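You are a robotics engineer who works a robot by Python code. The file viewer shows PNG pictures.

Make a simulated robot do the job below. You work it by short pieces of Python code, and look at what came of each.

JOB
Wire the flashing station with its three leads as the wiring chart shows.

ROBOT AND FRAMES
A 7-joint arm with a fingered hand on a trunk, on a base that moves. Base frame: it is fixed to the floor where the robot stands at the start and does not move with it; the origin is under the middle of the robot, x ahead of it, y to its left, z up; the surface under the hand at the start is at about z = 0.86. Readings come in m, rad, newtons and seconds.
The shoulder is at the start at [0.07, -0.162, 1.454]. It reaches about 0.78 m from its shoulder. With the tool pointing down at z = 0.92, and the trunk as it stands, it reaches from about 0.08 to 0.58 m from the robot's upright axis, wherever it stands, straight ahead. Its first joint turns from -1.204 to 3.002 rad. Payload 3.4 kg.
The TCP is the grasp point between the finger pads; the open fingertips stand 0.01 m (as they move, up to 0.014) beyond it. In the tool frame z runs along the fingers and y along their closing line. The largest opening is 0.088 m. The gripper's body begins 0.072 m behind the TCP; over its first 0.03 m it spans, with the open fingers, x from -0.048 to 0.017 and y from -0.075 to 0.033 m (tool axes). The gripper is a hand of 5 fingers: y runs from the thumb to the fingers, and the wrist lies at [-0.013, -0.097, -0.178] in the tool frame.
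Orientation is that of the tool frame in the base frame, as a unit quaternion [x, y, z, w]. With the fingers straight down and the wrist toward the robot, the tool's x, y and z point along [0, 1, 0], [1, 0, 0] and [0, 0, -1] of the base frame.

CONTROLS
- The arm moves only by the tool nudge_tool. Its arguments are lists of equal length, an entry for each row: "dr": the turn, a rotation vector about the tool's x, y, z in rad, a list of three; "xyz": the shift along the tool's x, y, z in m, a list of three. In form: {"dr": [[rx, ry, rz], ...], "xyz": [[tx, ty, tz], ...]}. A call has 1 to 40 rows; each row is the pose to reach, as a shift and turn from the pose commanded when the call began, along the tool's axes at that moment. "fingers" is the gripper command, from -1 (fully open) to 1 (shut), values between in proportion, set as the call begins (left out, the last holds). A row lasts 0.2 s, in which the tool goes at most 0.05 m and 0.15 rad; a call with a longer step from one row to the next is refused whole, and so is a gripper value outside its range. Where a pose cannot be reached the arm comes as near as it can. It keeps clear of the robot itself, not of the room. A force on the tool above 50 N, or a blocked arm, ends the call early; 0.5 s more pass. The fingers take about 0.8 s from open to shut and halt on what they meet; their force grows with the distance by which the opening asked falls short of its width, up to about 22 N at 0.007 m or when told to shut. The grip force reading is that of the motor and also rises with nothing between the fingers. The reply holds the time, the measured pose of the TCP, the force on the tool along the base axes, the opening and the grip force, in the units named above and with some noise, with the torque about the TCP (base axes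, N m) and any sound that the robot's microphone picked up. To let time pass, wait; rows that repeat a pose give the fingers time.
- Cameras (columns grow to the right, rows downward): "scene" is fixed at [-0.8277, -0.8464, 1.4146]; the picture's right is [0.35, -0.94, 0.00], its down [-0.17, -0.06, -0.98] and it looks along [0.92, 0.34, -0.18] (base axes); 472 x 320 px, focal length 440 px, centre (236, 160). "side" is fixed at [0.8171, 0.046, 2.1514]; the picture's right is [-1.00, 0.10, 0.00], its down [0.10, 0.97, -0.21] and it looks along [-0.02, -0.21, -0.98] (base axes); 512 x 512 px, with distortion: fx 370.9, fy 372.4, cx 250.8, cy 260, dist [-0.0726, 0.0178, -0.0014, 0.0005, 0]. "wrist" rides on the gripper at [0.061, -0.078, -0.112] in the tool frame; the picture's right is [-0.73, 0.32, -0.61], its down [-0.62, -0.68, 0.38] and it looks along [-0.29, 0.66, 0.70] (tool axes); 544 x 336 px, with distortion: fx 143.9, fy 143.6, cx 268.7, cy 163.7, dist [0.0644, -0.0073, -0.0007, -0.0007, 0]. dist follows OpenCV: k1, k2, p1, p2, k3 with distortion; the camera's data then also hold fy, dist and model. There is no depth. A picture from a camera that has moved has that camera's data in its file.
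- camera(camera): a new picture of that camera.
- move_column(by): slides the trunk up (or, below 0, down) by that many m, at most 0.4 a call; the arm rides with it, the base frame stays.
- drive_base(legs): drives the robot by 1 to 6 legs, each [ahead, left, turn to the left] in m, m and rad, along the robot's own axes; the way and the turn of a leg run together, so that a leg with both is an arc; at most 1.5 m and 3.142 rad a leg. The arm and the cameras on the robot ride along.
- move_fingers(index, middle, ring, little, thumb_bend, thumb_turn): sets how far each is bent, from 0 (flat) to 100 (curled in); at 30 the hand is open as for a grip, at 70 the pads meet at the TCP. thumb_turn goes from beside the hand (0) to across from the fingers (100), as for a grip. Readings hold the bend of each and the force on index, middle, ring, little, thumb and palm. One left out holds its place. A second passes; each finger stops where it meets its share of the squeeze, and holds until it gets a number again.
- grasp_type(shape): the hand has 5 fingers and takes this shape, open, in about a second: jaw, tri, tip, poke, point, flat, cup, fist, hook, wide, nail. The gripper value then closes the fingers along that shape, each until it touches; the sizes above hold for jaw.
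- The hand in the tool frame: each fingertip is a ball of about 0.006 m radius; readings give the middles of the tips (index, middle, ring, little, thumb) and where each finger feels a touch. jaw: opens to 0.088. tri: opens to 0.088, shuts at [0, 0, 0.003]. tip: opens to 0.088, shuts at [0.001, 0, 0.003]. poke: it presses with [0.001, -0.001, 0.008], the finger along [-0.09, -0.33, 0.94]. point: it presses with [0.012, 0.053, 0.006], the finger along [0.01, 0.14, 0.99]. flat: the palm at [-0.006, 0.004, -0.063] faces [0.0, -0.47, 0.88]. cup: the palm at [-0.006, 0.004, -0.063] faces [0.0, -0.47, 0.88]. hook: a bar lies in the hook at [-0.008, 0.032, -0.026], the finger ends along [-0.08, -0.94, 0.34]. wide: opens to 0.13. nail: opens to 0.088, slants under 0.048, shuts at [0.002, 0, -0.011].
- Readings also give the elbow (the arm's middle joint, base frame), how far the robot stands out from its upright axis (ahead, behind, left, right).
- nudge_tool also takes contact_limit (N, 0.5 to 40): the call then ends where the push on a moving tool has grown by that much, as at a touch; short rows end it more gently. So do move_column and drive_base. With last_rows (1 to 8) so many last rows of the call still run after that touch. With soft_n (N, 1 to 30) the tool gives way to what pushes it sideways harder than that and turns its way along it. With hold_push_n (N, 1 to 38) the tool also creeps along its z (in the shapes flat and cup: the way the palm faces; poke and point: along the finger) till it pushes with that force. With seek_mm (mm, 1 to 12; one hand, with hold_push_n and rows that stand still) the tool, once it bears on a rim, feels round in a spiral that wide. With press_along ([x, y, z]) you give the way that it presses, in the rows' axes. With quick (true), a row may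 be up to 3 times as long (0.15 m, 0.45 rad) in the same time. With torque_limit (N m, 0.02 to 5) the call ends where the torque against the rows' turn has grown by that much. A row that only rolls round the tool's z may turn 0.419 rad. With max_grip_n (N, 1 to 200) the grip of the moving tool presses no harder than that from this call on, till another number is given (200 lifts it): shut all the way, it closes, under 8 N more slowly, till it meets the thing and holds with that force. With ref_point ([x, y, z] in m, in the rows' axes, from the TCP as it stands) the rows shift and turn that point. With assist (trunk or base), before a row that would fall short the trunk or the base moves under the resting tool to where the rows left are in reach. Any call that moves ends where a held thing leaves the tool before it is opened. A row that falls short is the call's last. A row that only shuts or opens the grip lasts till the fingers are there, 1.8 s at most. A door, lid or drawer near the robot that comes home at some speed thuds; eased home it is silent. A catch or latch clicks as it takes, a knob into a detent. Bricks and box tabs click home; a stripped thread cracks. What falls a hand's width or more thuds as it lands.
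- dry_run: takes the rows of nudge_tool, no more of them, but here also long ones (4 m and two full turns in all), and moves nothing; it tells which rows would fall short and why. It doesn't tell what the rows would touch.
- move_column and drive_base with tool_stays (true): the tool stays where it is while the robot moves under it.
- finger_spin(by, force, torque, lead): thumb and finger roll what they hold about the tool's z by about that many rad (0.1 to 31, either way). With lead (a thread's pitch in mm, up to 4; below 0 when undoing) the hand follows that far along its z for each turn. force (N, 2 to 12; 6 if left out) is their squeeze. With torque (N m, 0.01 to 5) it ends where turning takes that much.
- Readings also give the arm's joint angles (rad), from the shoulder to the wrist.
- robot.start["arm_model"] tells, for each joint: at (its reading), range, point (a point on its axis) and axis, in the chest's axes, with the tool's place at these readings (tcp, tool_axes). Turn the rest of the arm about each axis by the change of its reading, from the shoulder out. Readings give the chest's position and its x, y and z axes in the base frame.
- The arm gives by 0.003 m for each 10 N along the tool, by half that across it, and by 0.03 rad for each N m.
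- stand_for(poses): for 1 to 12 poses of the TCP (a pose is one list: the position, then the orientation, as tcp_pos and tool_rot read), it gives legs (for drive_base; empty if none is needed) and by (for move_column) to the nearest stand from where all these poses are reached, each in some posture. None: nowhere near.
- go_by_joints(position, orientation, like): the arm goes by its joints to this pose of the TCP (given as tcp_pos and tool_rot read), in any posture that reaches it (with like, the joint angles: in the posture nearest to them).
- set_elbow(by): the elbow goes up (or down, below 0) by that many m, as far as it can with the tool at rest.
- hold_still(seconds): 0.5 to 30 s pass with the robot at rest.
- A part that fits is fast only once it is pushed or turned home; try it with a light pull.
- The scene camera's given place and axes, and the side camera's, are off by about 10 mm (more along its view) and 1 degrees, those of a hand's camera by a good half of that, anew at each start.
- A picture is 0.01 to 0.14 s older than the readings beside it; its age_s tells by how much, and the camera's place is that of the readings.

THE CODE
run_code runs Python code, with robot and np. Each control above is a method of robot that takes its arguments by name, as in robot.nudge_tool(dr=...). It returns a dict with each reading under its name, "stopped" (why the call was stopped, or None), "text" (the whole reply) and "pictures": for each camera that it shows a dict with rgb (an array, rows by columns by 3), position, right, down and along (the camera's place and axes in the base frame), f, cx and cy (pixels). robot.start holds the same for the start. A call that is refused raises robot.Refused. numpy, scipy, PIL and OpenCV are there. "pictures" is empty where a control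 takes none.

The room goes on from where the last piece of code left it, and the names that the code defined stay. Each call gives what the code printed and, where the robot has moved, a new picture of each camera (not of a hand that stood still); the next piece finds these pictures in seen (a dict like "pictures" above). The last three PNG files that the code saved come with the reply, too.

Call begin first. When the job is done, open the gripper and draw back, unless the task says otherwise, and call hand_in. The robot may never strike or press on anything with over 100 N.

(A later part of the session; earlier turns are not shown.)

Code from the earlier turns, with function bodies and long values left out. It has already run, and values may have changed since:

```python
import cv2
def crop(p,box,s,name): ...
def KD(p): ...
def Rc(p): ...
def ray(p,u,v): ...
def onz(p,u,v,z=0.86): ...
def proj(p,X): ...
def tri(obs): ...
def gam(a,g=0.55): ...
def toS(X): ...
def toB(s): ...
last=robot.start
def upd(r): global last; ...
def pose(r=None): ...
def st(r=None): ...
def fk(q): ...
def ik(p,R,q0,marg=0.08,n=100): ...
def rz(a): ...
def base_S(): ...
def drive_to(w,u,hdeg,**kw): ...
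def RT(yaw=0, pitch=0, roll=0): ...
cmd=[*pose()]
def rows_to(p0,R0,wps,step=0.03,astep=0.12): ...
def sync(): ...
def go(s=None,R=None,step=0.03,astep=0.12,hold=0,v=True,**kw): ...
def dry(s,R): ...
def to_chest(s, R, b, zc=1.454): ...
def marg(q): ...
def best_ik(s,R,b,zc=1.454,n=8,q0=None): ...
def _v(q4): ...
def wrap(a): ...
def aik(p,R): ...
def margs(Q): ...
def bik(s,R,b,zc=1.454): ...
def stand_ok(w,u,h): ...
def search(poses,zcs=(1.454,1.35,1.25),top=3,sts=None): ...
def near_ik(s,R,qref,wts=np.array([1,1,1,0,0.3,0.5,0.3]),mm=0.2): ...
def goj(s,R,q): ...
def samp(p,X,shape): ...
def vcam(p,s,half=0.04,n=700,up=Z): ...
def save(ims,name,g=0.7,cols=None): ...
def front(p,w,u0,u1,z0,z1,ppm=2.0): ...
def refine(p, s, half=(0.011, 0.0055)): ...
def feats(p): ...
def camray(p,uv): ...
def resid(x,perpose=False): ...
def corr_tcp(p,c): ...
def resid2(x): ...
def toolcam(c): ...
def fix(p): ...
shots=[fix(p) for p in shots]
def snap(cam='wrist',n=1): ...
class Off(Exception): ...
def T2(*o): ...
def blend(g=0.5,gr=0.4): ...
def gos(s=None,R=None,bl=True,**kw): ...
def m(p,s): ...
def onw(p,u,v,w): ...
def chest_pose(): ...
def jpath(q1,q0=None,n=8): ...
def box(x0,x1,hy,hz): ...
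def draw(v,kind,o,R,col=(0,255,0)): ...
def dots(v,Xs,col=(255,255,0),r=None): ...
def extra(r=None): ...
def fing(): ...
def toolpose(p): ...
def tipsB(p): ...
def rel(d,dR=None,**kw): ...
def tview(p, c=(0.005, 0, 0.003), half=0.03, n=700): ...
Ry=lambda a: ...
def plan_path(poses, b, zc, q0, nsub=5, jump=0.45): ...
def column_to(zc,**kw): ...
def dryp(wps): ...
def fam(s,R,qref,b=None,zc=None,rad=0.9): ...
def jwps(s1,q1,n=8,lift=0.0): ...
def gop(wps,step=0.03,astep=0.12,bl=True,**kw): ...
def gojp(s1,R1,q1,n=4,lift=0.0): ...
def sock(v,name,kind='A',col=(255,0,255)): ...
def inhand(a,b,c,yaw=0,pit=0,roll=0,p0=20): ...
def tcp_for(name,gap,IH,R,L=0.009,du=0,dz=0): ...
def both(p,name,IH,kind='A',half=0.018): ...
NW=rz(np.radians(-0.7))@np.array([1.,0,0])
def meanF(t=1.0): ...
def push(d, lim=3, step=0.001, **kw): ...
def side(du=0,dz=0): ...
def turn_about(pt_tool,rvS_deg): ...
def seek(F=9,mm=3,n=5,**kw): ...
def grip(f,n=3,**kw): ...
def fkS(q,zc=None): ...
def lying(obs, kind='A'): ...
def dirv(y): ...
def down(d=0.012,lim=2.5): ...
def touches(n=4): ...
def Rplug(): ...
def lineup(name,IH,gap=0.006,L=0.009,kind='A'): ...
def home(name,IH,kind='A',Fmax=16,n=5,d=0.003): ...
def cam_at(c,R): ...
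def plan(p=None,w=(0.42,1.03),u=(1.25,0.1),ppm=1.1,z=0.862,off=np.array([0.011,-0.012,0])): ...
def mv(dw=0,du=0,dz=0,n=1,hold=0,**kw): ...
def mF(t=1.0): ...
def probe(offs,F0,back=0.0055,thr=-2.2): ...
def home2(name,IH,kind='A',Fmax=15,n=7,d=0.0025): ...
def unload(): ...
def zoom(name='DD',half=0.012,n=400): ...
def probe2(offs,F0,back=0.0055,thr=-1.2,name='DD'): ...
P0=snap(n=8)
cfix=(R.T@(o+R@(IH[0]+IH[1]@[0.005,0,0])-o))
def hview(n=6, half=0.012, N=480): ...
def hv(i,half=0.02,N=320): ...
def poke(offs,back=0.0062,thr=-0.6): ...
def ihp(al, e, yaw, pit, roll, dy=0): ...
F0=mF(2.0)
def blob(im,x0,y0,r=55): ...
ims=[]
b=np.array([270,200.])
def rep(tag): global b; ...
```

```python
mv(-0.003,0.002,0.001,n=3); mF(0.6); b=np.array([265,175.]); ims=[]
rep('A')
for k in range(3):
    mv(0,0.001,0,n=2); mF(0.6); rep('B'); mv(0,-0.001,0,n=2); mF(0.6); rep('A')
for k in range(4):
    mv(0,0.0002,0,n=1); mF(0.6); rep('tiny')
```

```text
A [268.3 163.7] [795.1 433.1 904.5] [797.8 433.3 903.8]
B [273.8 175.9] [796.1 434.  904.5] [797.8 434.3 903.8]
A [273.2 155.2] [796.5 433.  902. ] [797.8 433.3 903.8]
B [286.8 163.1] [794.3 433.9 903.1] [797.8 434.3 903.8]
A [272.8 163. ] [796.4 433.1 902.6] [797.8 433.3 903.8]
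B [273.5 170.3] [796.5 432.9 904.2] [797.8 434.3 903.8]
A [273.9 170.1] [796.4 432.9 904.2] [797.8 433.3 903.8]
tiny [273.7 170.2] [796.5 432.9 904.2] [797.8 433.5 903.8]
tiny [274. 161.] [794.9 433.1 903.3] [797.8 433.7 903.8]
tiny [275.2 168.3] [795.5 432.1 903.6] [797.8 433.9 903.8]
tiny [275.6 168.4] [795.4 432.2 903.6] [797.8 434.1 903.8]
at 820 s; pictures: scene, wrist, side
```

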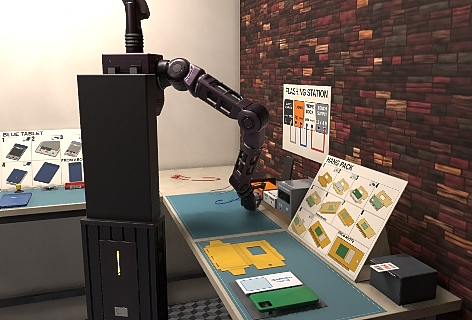

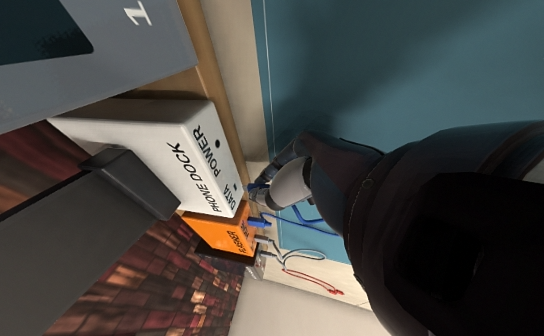

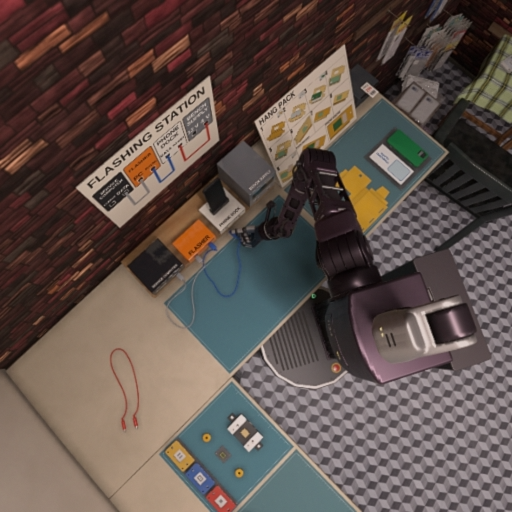

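```python
o,R=toolpose(P0); V=vcam(P0,toS(o+R@cfix),0.016,400)
tipT=ihp(9.2,-0.5,-5,-13,2); tipT=tipT[0]+tipT[1]@[0.007,0,0]
def pxT(x): return proj(V,[o+R@x])[0]
J=np.array([(pxT(tipT+cmd[1].T@toB(d*0.001))-pxT(tipT)) for d in (NW,np.array([0,1,0.]),np.array([0,0,1.]))]).T
print(pxT(tipT),J.round(1))
im=hview(16,half=0.016,N=400)
big=cv2.resize(im[120:300,60:330],None,fx=4,fy=4,interpolation=cv2.INTER_CUBIC)
big=np.clip((big.astype(float)-60)*2.0,0,255).astype(np.uint8); b2=big.copy()
# stadium outline of the shell's tip and its root
def stad(c,hy=4.2,hz=1.3):
    P=[]
    for t in np.linspace(0,2*np.pi,40):
        u=(hy-hz)*np.sign(np.cos(t))+hz*np.cos(t); z=hz*np.sin(t); P.append(c+J[:,1]*u+J[:,2]*z)
    return np.array(P)
def dr(im,P,col): cv2.polylines(im,[((P-[60,120])*4*16).astype(np.int32)],True,col,1,cv2.LINE_AA,4)
ct=np.array([155,203.])
dr(b2,stad(ct),(0,255,0)); dr(b2,stad(ct-7*J[:,0]),(0,255,0)); dr(b2,stad(b,4.85,2.0),(255,0,255))
save([big,b2],'a.png',1.0,cols=1)
```

```text
[163.0103 201.4799] [[ 11.1  -5.6  -0.1]
 [ -3.   -5.9 -10.6]]
at 820 s; pictures: a.png
```

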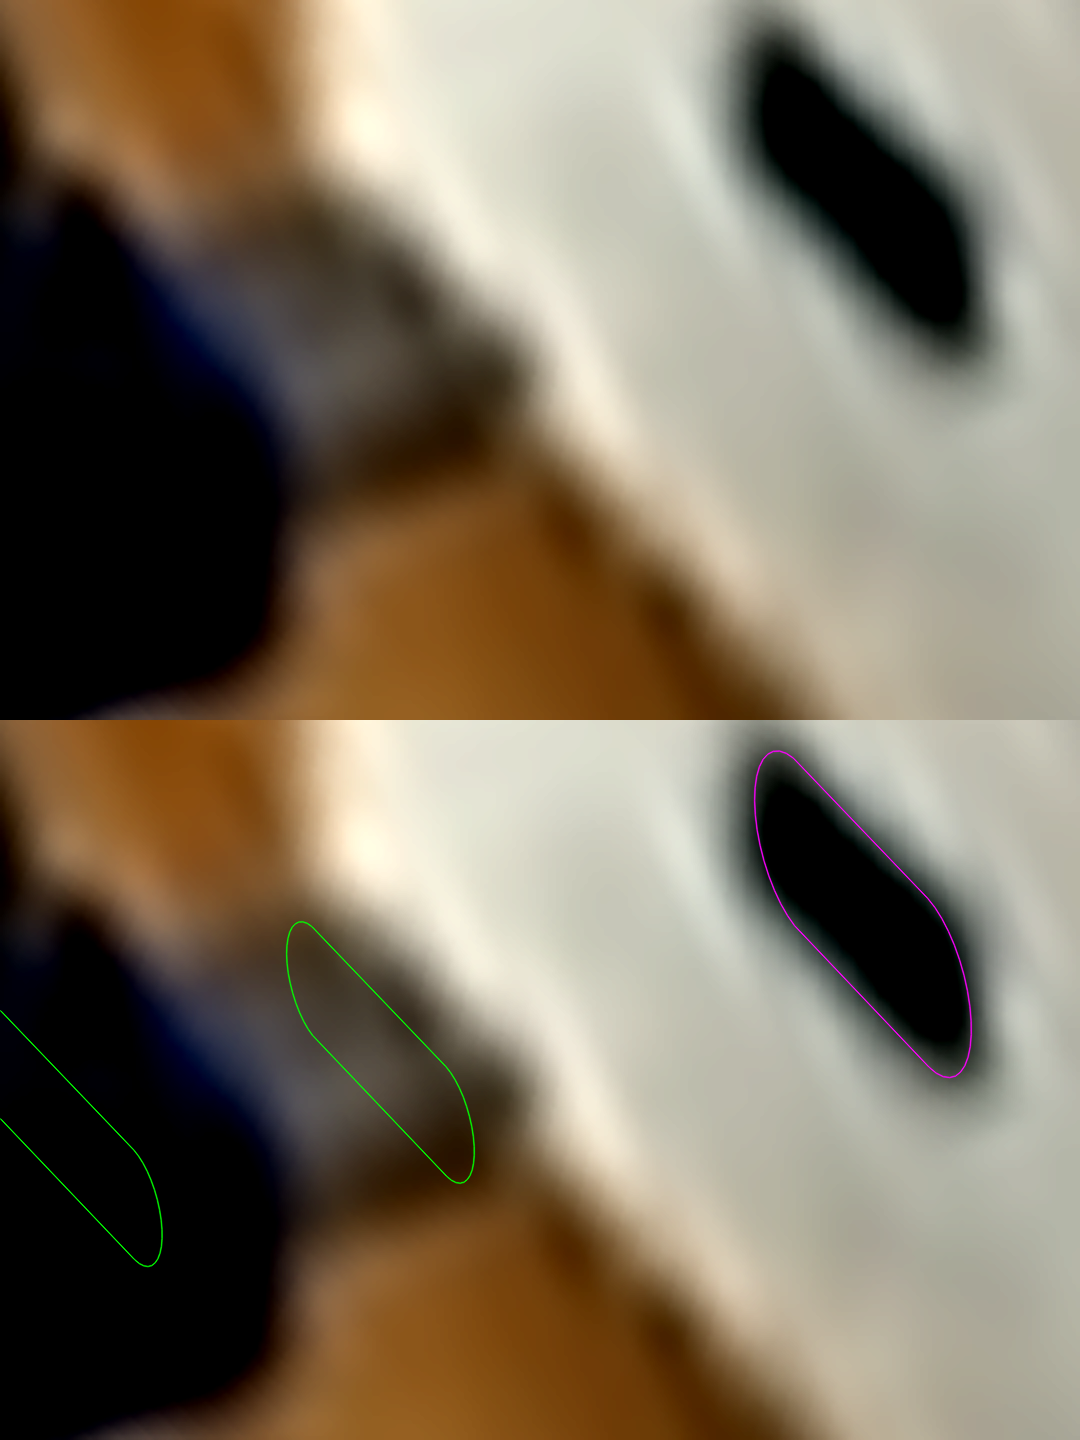

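```python
s=toS(cmd[0]); mv(0.003,0.4322-s[1],0.9050-s[2],n=3); mF(0.6)
ct=np.array([166,201.])
def mark(im):
    im=np.ascontiguousarray(im); cv2.polylines(im,[(stad(ct)*16).astype(np.int32)],True,(0,255,0),1,cv2.LINE_AA,4); return im[100:320,40:300]
ims=[]
for k in range(8):
    mv(0.001,n=2); F=mF(1.2)-F0; print((toS(cmd[0])*1000).round(1),(toS(last['tcp_pos'])*1000).round(1),F.round(1),last['finger forces'][0]); ims.append(cv2.resize(mark(hview(4,half=0.016,N=400)),None,fx=1.5,fy=1.5))
    if F[0]<-0.8: break
save(ims,'a.png',0.8,cols=3)
```

```text
[801.8 432.2 905. ] [800.1 430.6 903.8] [-0.2  0.2  0.1] 4.8
[802.8 432.1 905. ] [800.  431.8 904.9] [-0.1  0.3 -0. ] 5.1
[803.8 432.1 905. ] [801.5 430.  906.4] [-0.4  0.2  0.5] 4.5
[804.8 432.1 905. ] [802.7 430.5 903.5] [-0.7  0.2  0.5] 4.5
[805.8 432.1 905. ] [804.  430.7 903.7] [-1.6  0.2  0.5] 4.5
at 832 s; pictures: scene, wrist, side, a.png
```

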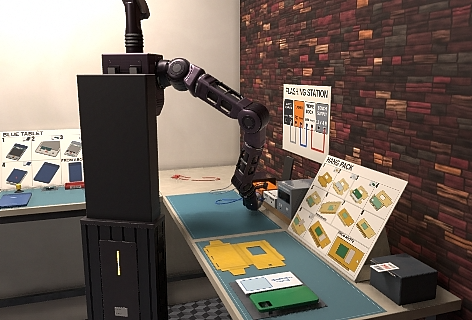

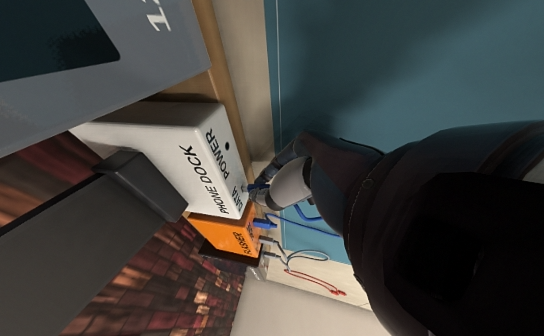

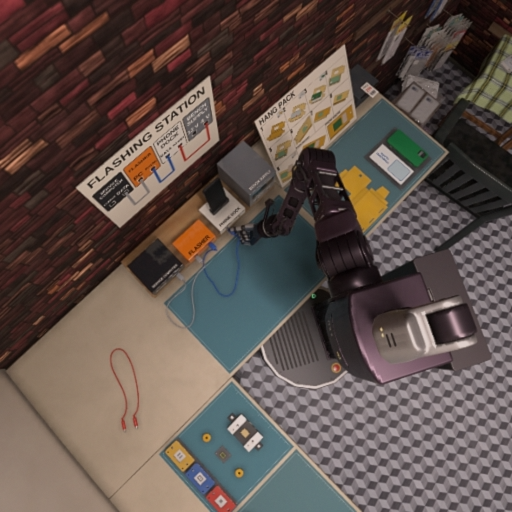

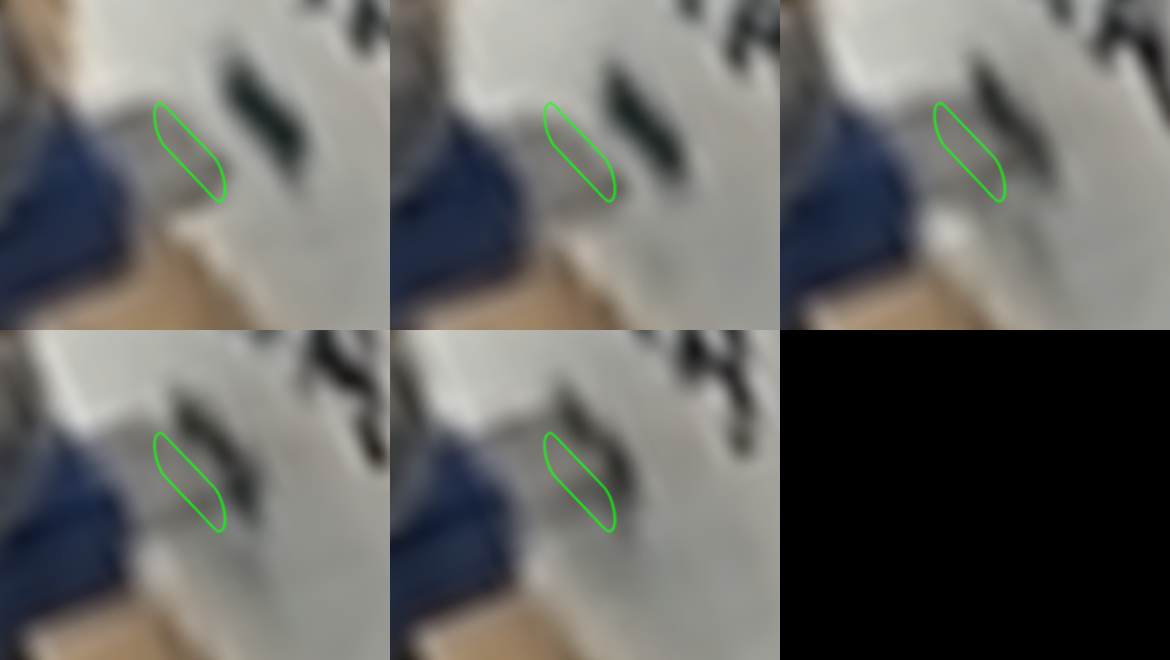

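```python
ims=[]
def stepc(dw,du,dz):
    mv(dw/1000,du/1000,dz/1000,n=2); F=mF(1.2)-F0; print((toS(cmd[0])*1000).round(1),(toS(last['tcp_pos'])*1000).round(1),F.round(1),last['finger forces'][0]); ims.append(cv2.resize(mark(hview(4,half=0.016,N=400)),None,fx=1.5,fy=1.5)); return F
for k in range(3):
    F=stepc(0,0,0.7)
    if F[0]>-0.6: break
save(ims,'a.png',0.8,cols=3)
```

```text
[805.8 432.1 905.7] [804.  429.9 905.2] [-1.9 -0.4  0.3] 5.0
[805.8 432.1 906.4] [804.2 430.2 905.7] [-0.5 -0.  -0.3] 5.4
at 835 s; pictures: scene, wrist, side, a.png
```

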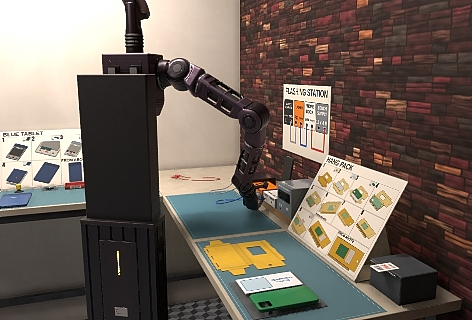

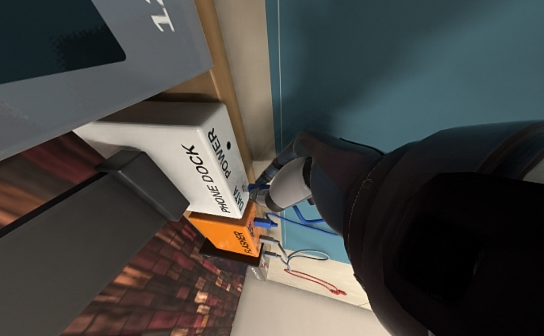

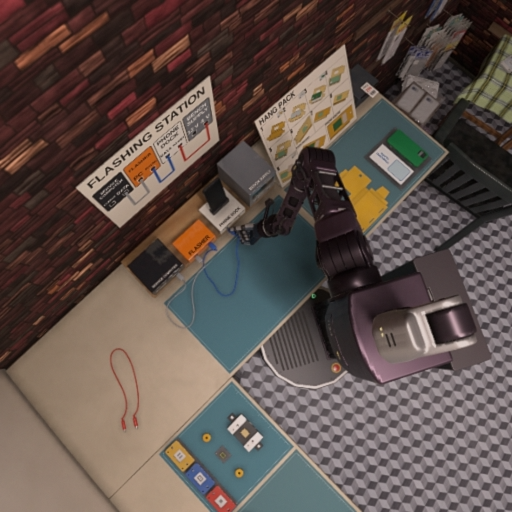

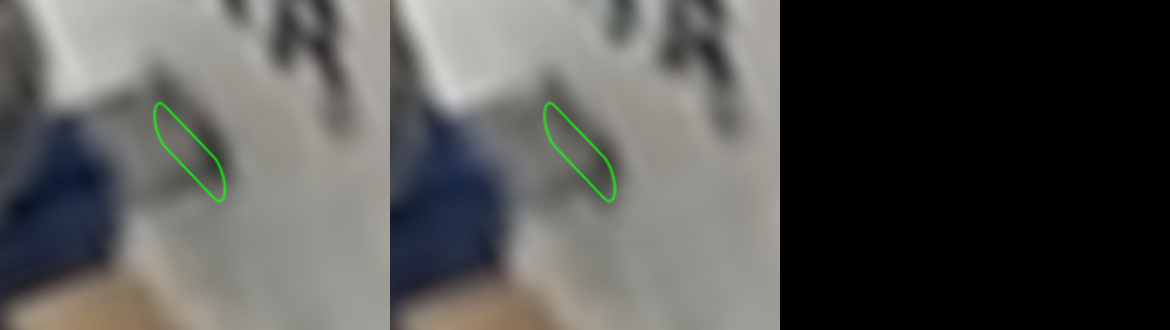

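```python
ims=[]
for k in range(4):
    F=stepc(1,0,0)
    if F[0]<-1.3: break
save(ims,'a.png',0.8,cols=3); fing()
```

```text
[806.8 432.1 906.4] [805.1 430.6 905.7] [-2.2 -0.1 -1.1] 11.4
tips [[0.0006, 0.005, 0.0048], [-0.0077, -0.0017, -0.0494], [0.0, -0.0103, 0.002]] ff [11.4, 0.0, 0.1, 0.0, 11.0, 0.0] bend [69.0, 100.0, 100.0, 100.0, 66.0, 100.0] {'touch': [[0.0006, 0.0027, 0.0028], None, None, None, [0.0011, -0.0059, 0.0021]]} []
at 837 s; pictures: scene, wrist, side, a.png
```

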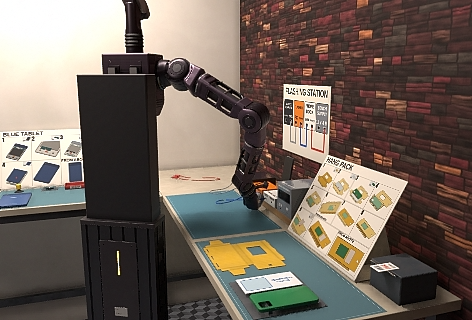

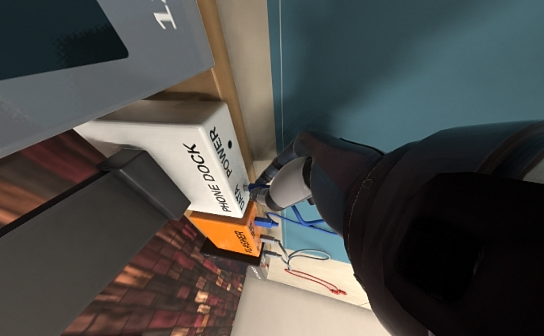

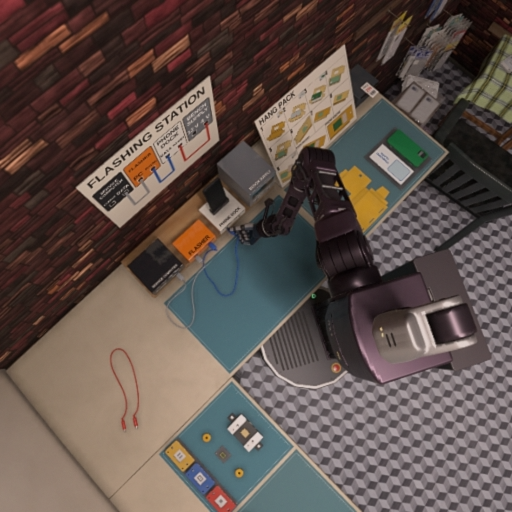

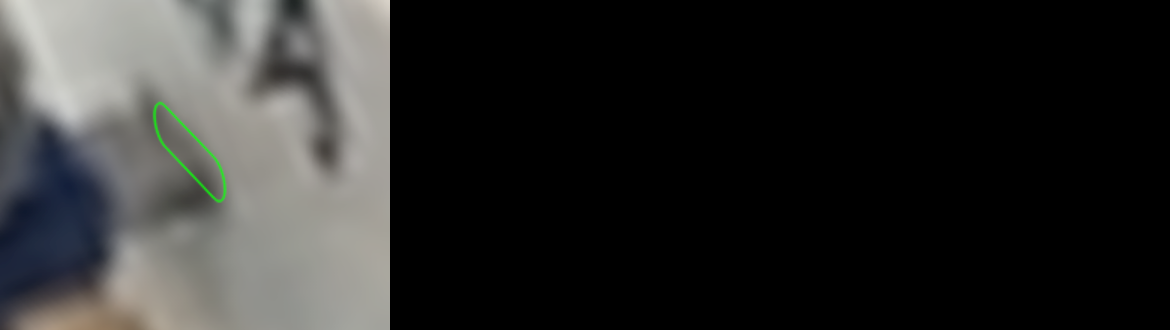

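```python
REF=im.copy(); REFb=blob(REF,*b); print(REFb)
def reg(ref,cur,box,init=(0,0),mode=cv2.MOTION_TRANSLATION,search=130):
    x0,y0,x1,y1=box; g=lambda a: cv2.GaussianBlur(a.astype(np.float32).mean(2),(0,0),4)
    t=g(ref)[y0:y1,x0:x1]; c=g(cur); res=cv2.matchTemplate(c,t,cv2.TM_CCOEFF_NORMED); _,mx,_,loc=cv2.minMaxLoc(res)
    return np.array(loc)-[x0,y0],mx
def hbig(n=8):
    ps=[robot.camera(camera='wrist')['pictures']['wrist']['rgb'] for i in range(n)]
    q=dict(P0); q['rgb']=np.mean(ps,0).round().astype(np.uint8); o,R=toolpose(P0)
    return vcam(q,toS(o+R@cfix),0.032,800)['rgb']
cur_im=hbig()
q=dict(P0); o,R=toolpose(P0); RB0=vcam(P0,toS(o+R@cfix),0.032,800)['rgb']
save([np.pad(REF,((200,200),(200,200),(0,0))),cur_im],'a.png',0.8,cols=2)
```

```text
[275.618  168.3845]
at 837 s; pictures: a.png
```

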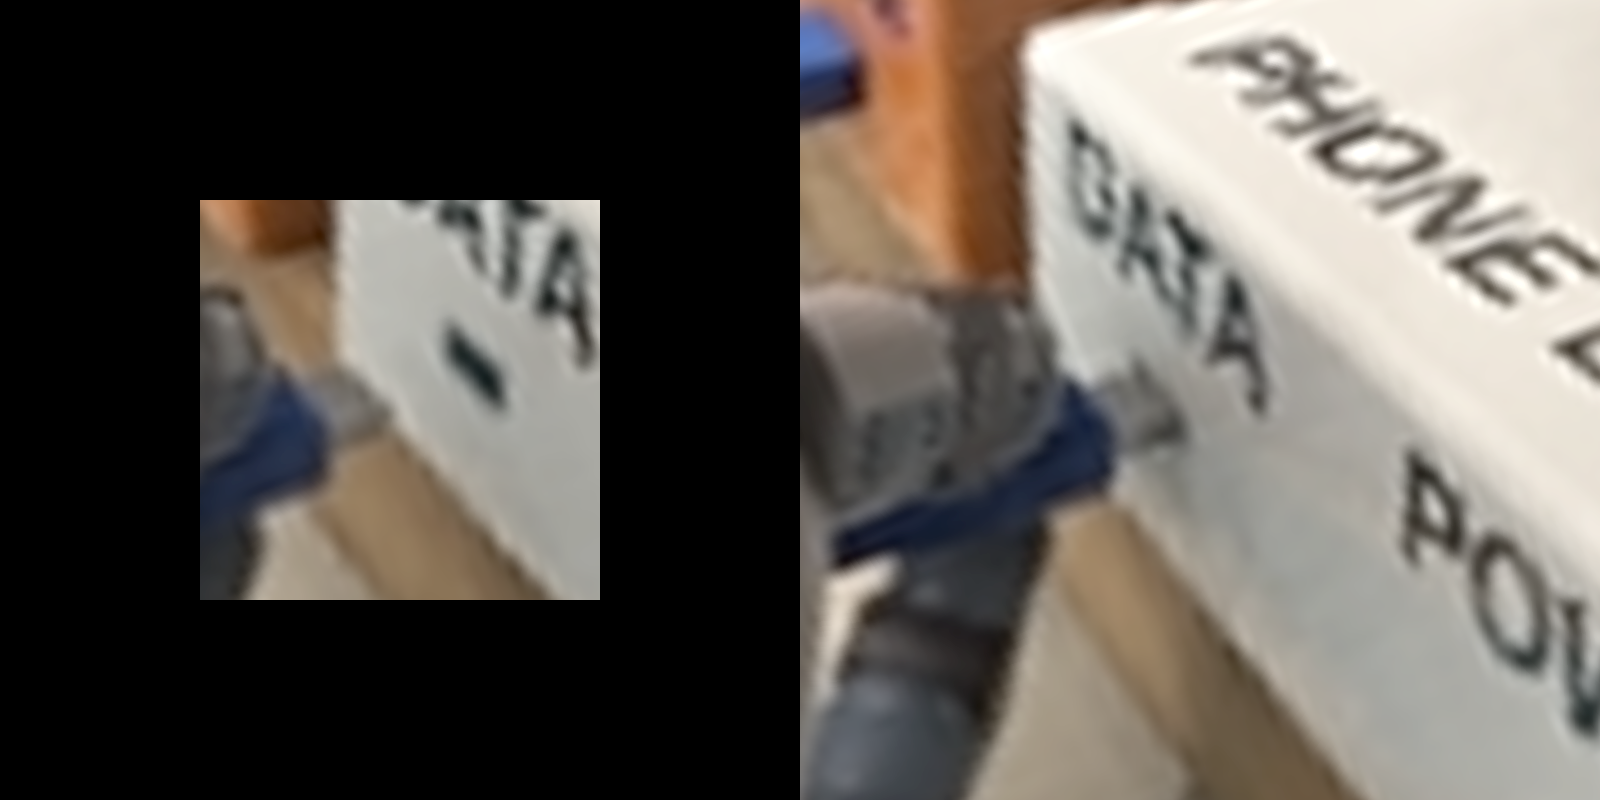

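```python
ims=[]
for d in [(0,0,-0.7),(0,-0.7,0),(0.5,0,0)]:
    F=stepc(*d)
    if F[0]<-3.5: break
save(ims,'a.png',0.8,cols=3); fing()
```

```text
[806.8 432.1 905.7] [805.  430.7 905.3] [-1.  -0.1  0. ] 5.2
[806.8 431.4 905.7] [805.5 431.1 903.5] [0.4 0.4 0.5] 5.1
[807.3 431.4 905.7] [806.1 430.4 904.9] [-2.3 -0.2  0. ] 5.4
tips [[0.0006, 0.0063, 0.0041], [-0.0077, -0.0017, -0.0494], [-0.0001, -0.0095, 0.0015]] ff [5.4, 0.0, 0.0, 0.0, 5.3, 0.0] bend [69.0, 100.0, 100.0, 100.0, 66.0, 100.0] {'touch': [[0.0011, 0.0017, 0.0029], None, None, None, [0.0005, -0.0059, 0.0022]]} []
at 843 s; pictures: scene, wrist, side, a.png
```

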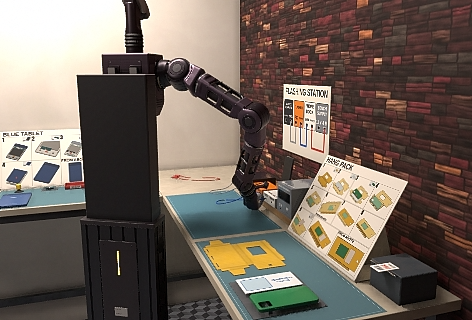

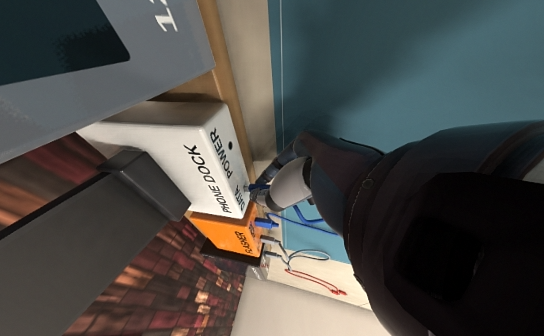

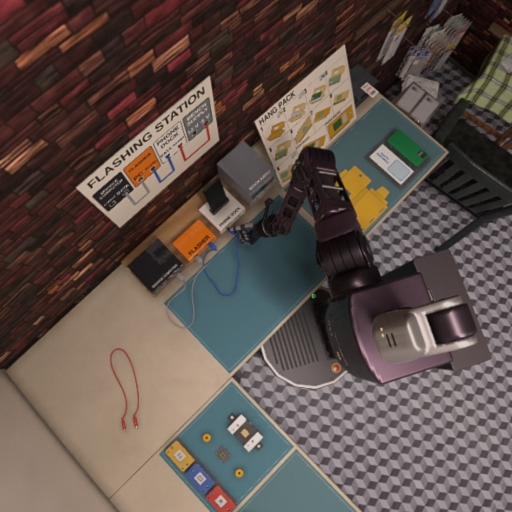

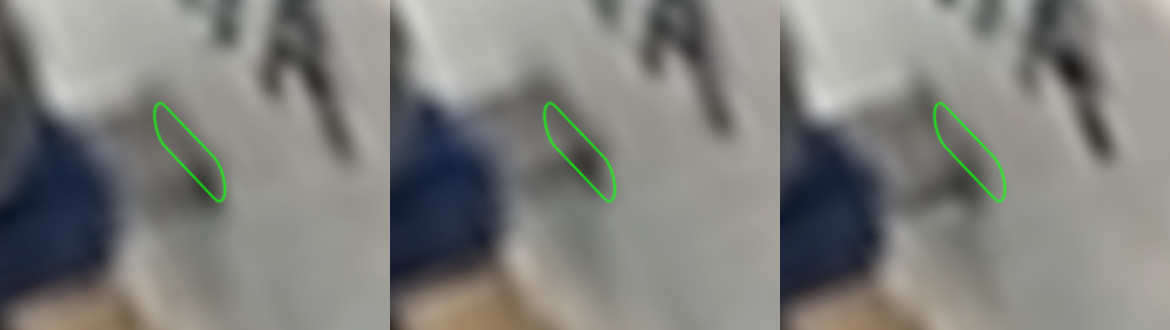

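```python
ims=[]
for d in [(-1.5,0,0),(0,-1.3,0.4),(1,0,0),(0.8,0,0),(0.8,0,0),(0.8,0,0)]:
    F=stepc(*d)
    if F[0]<-1.5: break
save(ims,'a.png',0.8,cols=3); fing()
```

```text
[805.8 431.4 905.7] [803.9 429.5 905.2] [-0.1  0.2 -0.1] 5.2
[805.8 430.1 906.1] [805.2 428.3 905.4] [-0.6  0.5 -0.4] 5.2
[806.8 430.1 906.1] [805.4 428.4 905.4] [-0.6  0.3 -0.3] 5.0
[807.6 430.1 906.1] [805.3 428.4 906.7] [-1.8 -0.1  0.1] 5.3
tips [[0.0014, 0.0063, 0.0029], [-0.0077, -0.0017, -0.0494], [-0.0008, -0.0102, 0.0018]] ff [5.3, 0.0, 0.0, 0.0, 5.1, 0.0] bend [69.0, 100.0, 100.0, 100.0, 66.0, 100.0] {'touch': [[0.0012, 0.0034, 0.003], None, None, None, [-0.0001, -0.0057, 0.0025]]} []
at 851 s; pictures: scene, wrist, side, a.png
```

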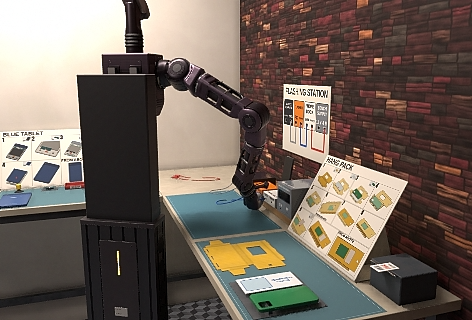

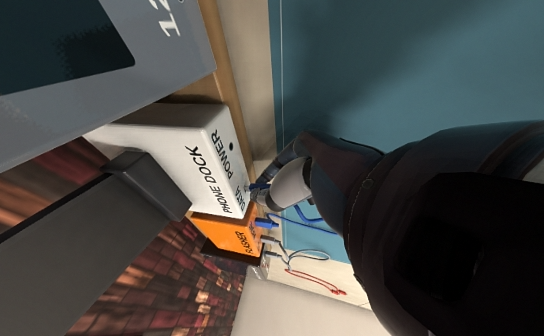

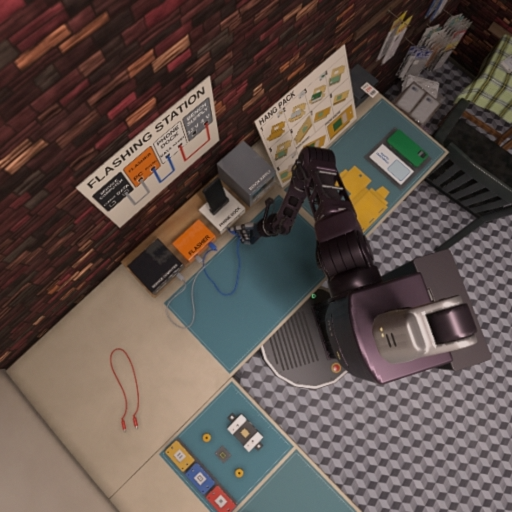

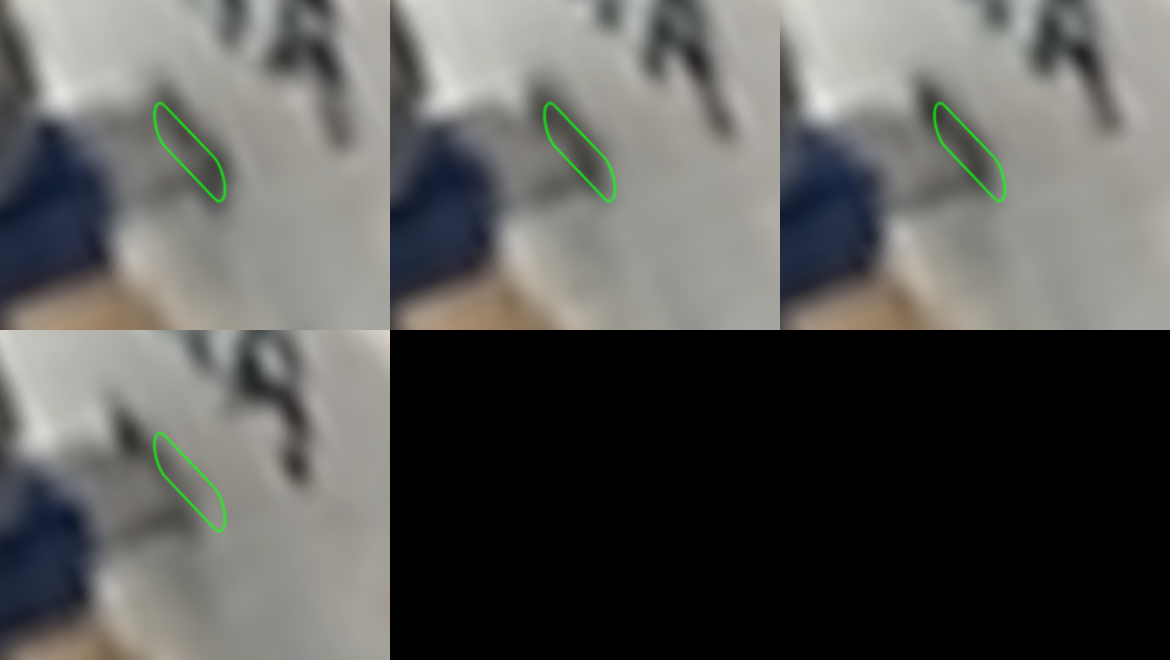

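```python
p1=snap(n=6)
mv(-0.006,n=3); mF(1.0); p2=snap(n=6); fing()
save([hv(i,N=500) for i in (134,157,158,len(shots)-2,len(shots)-1)],'a.png',0.7,cols=3)
```

```text
shot 159
shot 160
tips [[0.0014, 0.0063, 0.0029], [-0.0077, -0.0017, -0.0494], [-0.0008, -0.0102, 0.0018]] ff [5.1, 0.1, 0.0, 0.0, 5.0, 0.1] bend [69.0, 100.0, 100.0, 100.0, 66.0, 100.0] {'touch': [[0.0005, 0.0037, 0.0031], None, None, None, [0.0002, -0.0055, 0.002]]} []
at 854 s; pictures: scene, wrist, side, a.png
```

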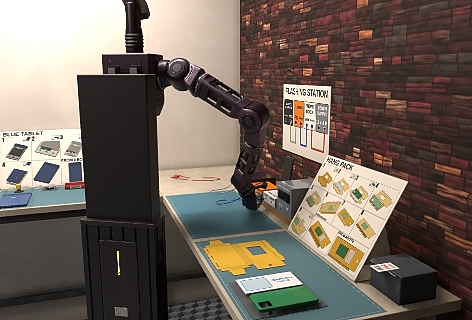

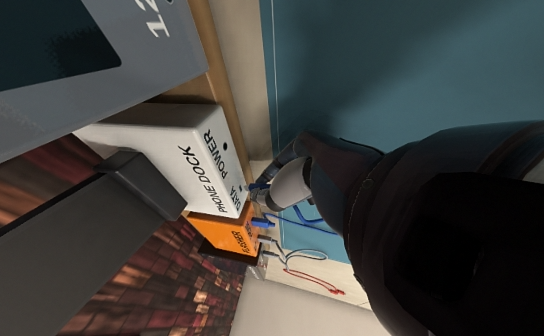

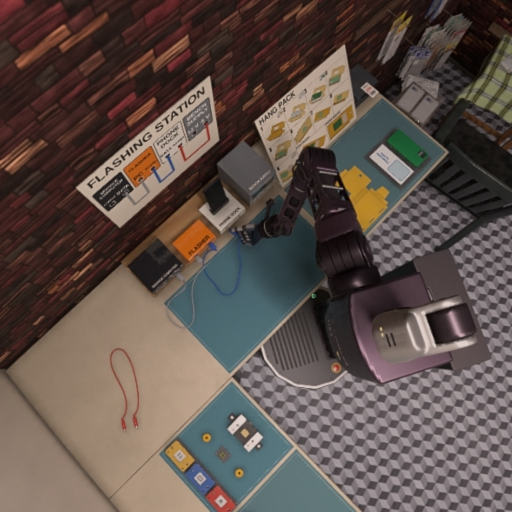

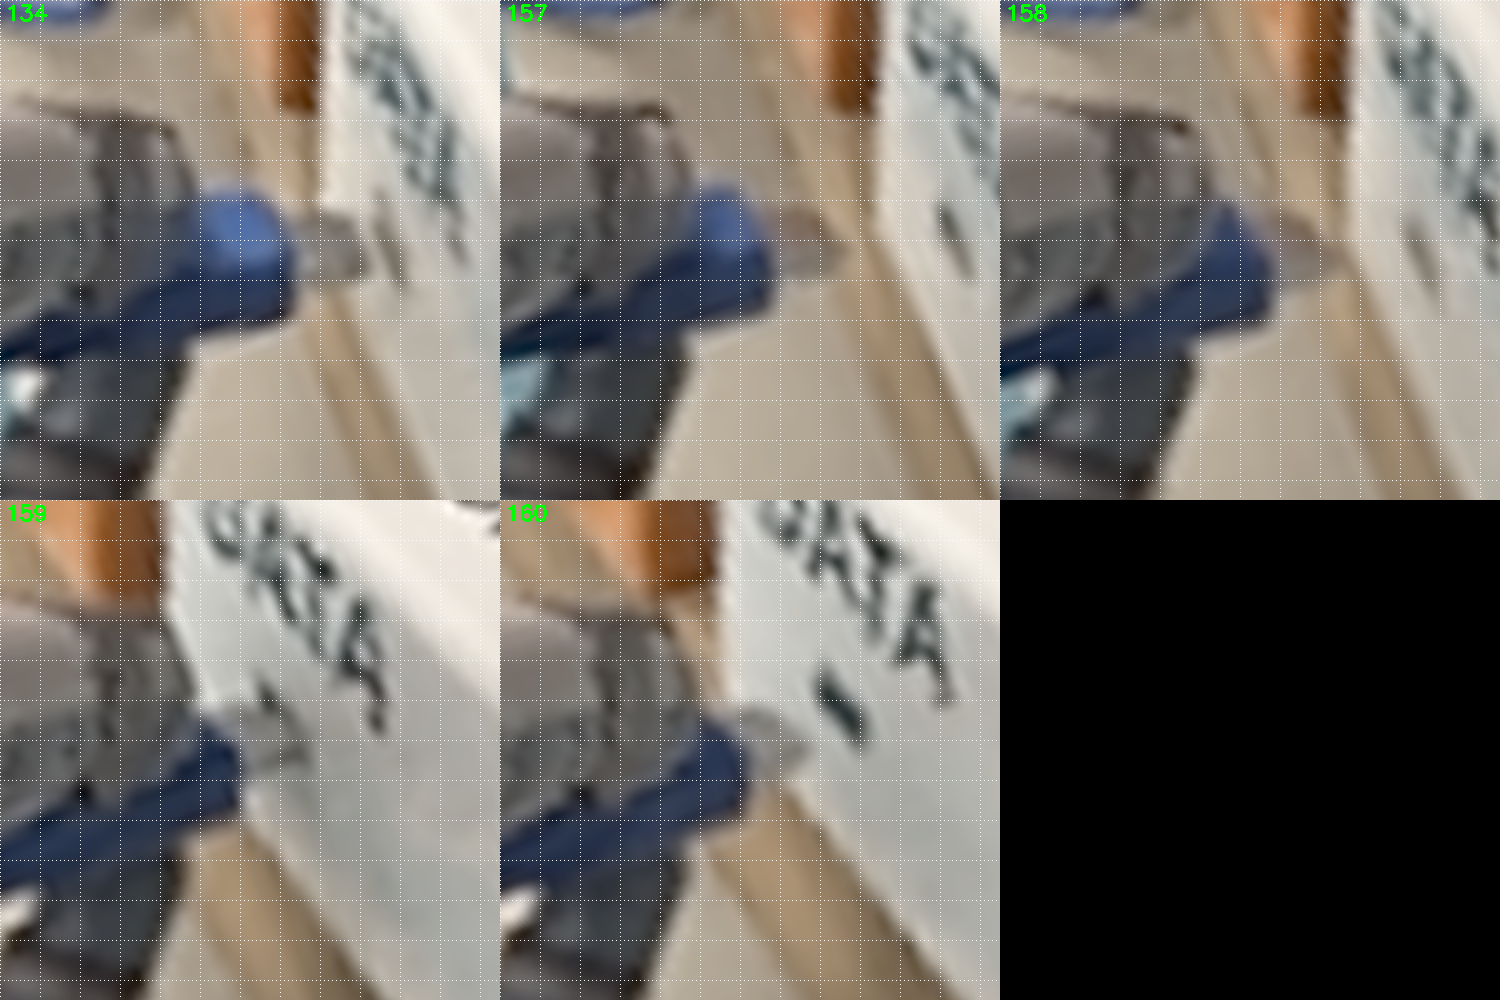

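```python
def spiral(F=2.0,r=2.0,turns=4,n=38,ru=1.0,**kw):
    t=np.linspace(0,1,n+1)[1:]; rr=r*np.sqrt(t)/1000; a=2*np.pi*turns*np.sqrt(t)
    pts=[np.array([0,ru*q*np.cos(w),q*np.sin(w)]) for q,w in zip(rr,a)]+[np.zeros(3)]*2
    xyz=[[float(c) for c in cmd[1].T@toB(x)] for x in pts]; d=cmd[1].T@toB(NW); s0=toS(cmd[0]); R0=cmd[1].copy()
    r_=upd(robot.nudge_tool(dr=[[0,0,0]]*len(xyz),xyz=xyz,hold_push_n=F,press_along=[float(c) for c in d],**kw))
    print(r_['stopped'],extra()); cmd[0]=toB(s0+NW*((toS(r_['tcp_pos'])-s0)@NW+0.0015)); st(); return r_
s=toS(cmd[0]); mv(0.003,0.4309-s[1],0.9061-s[2],n=3); ims=[]
for k in range(4):
    F=stepc(1,0,0)
    if F[0]<-0.7: break
save(ims,'a.png',0.8,cols=3)
```

```text
[805.6 430.9 906.1] [803.3 429.5 905.2] [-0.4  0.2  0.1] 5.1
[806.6 430.8 906.1] [804.7 429.8 905.8] [-0.8 -0.1  0.1] 5.2
at 858 s; pictures: scene, wrist, side, a.png
```

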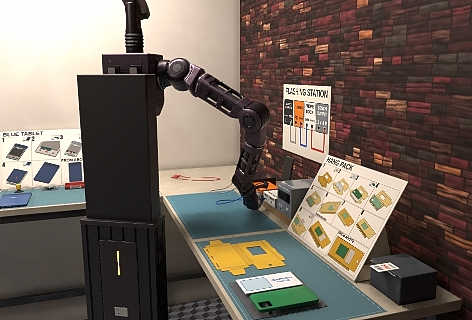

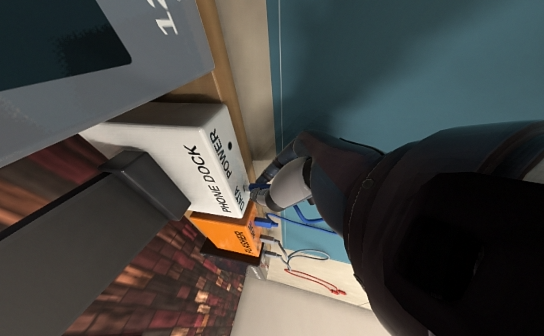

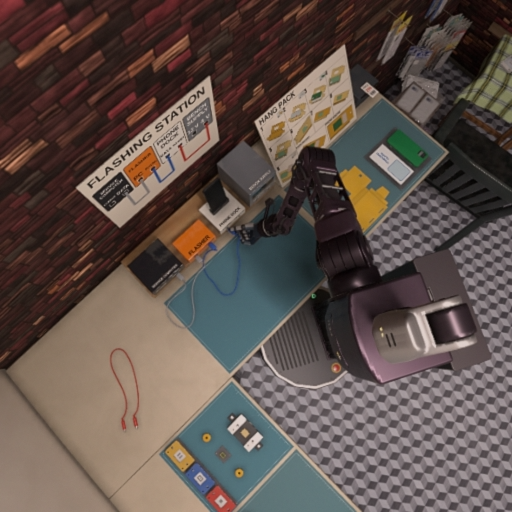

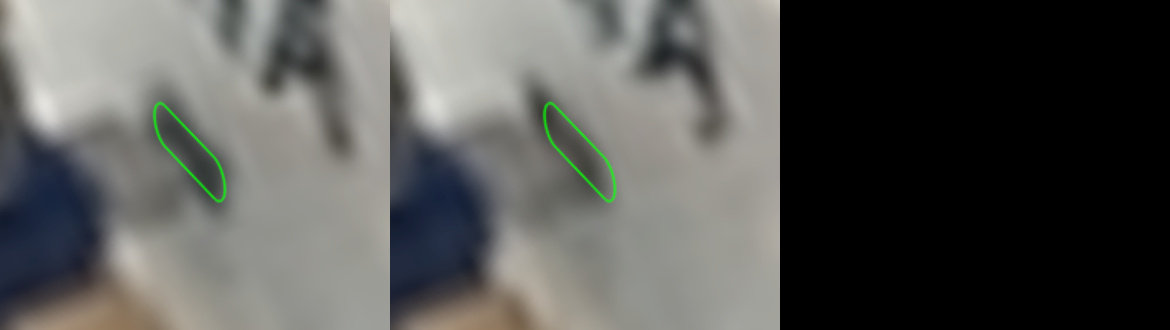

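```python
ims=[]
stepc(0.5,0,1.3)
spiral(2.0,r=2.0)
F=mF(0.6)-F0; print(F.round(1)); ims.append(cv2.resize(mark(hview(4,half=0.016,N=400)),None,fx=1.5,fy=1.5))
save(ims,'a.png',0.8,cols=3); save([hbig(4)],'b.png',0.8); fing()
```

```text
[807.1 430.8 907.4] [805.  429.4 907.7] [-1.5 -0.1 -0.7] 5.4
None []
t 868.3 stop None S [0.8066 0.4288 0.9069] F [-2.  -0.1 -1.2] open 0.0041 grip 5.3 q [-0.48  1.14 -0.79  1.58 -1.12 -0.67 -0.56]
[-1.7 -0.2 -0.5]
tips [[0.0004, 0.0054, 0.0029], [-0.0077, -0.0017, -0.0494], [0.0013, -0.0113, 0.0018]] ff [5.4, 0.0, 0.0, 0.0, 4.7, 0.0] bend [69.0, 100.0, 100.0, 100.0, 65.0, 100.0] {'touch': [[0.0007, 0.0014, 0.0033], None, None, None, [0.0006, -0.0056, 0.0016]]} []
at 869 s; pictures: scene, wrist, side, a.png, b.png
```

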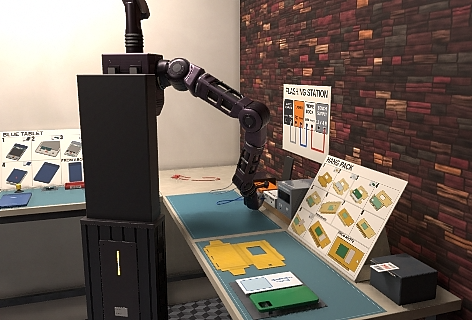

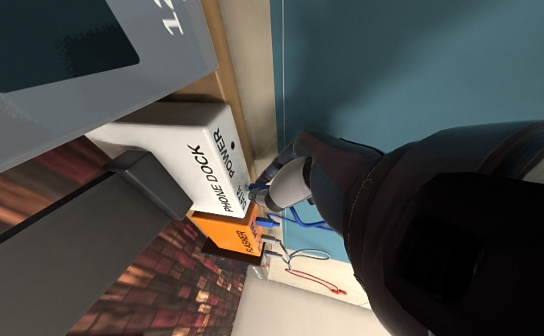

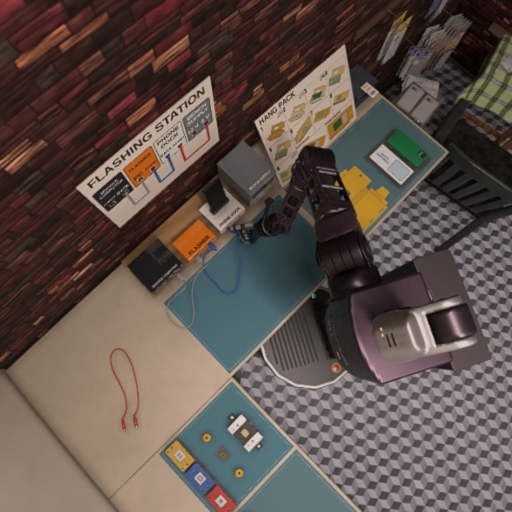

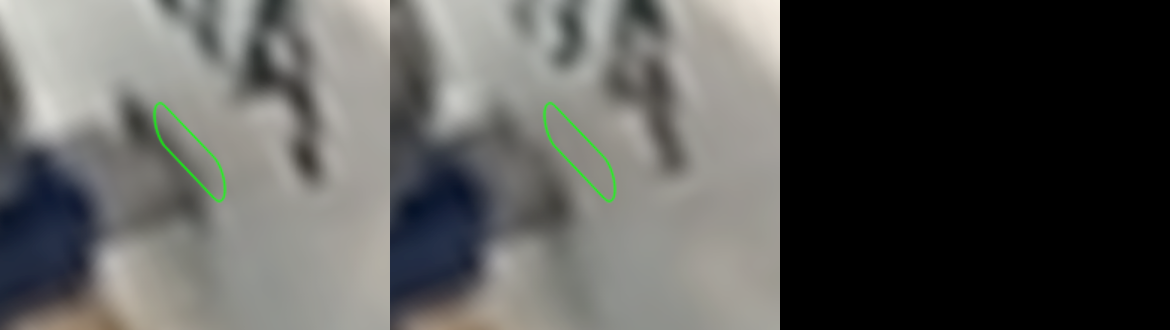

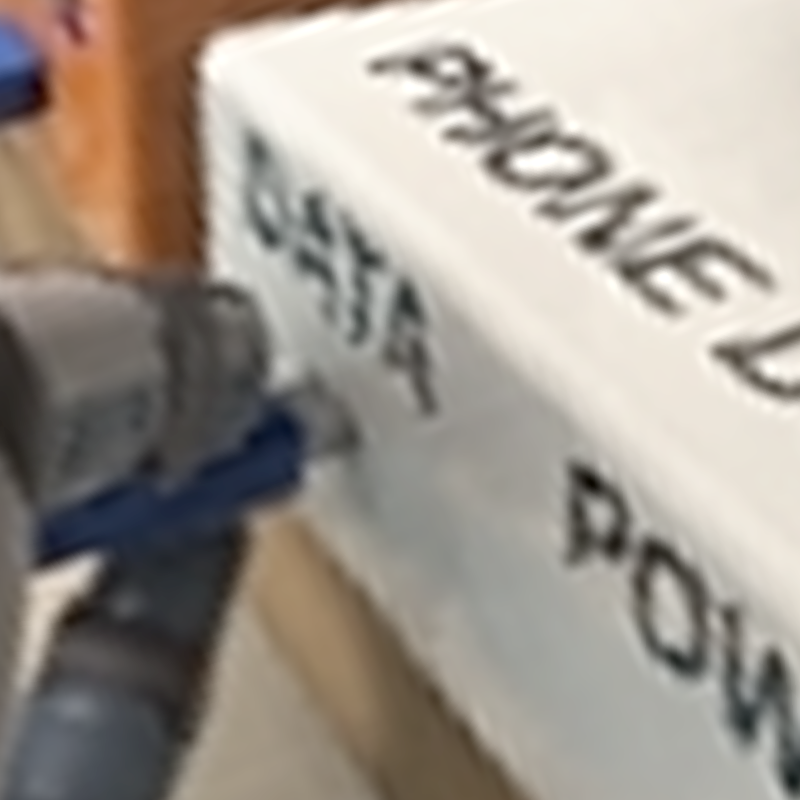

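```python
spiral(5.0,r=1.0,turns=2,n=14)
F=mF(0.6)-F0; print(F.round(1)); save([hbig(4)],'b.png',0.8); fing()
```

```text
None []
t 872.3 stop None S [0.8086 0.4284 0.9061] F [-5.5 -1.  -1.9] open 0.0035 grip 11.7 q [-0.48  1.14 -0.79  1.57 -1.12 -0.66 -0.54]
[-5.2 -0.9 -1.6]
tips [[0.0027, 0.0063, 0.0041], [-0.0077, -0.0017, -0.0494], [0.0003, -0.0094, 0.0023]] ff [11.9, 0.1, 0.0, 0.1, 10.1, 0.0] bend [69.0, 100.0, 100.0, 100.0, 66.0, 100.0] {'touch': [[0.0009, 0.0029, 0.0039], None, None, None, [0.0006, -0.005, 0.0019]]} []
at 873 s; pictures: scene, wrist, side, b.png
```

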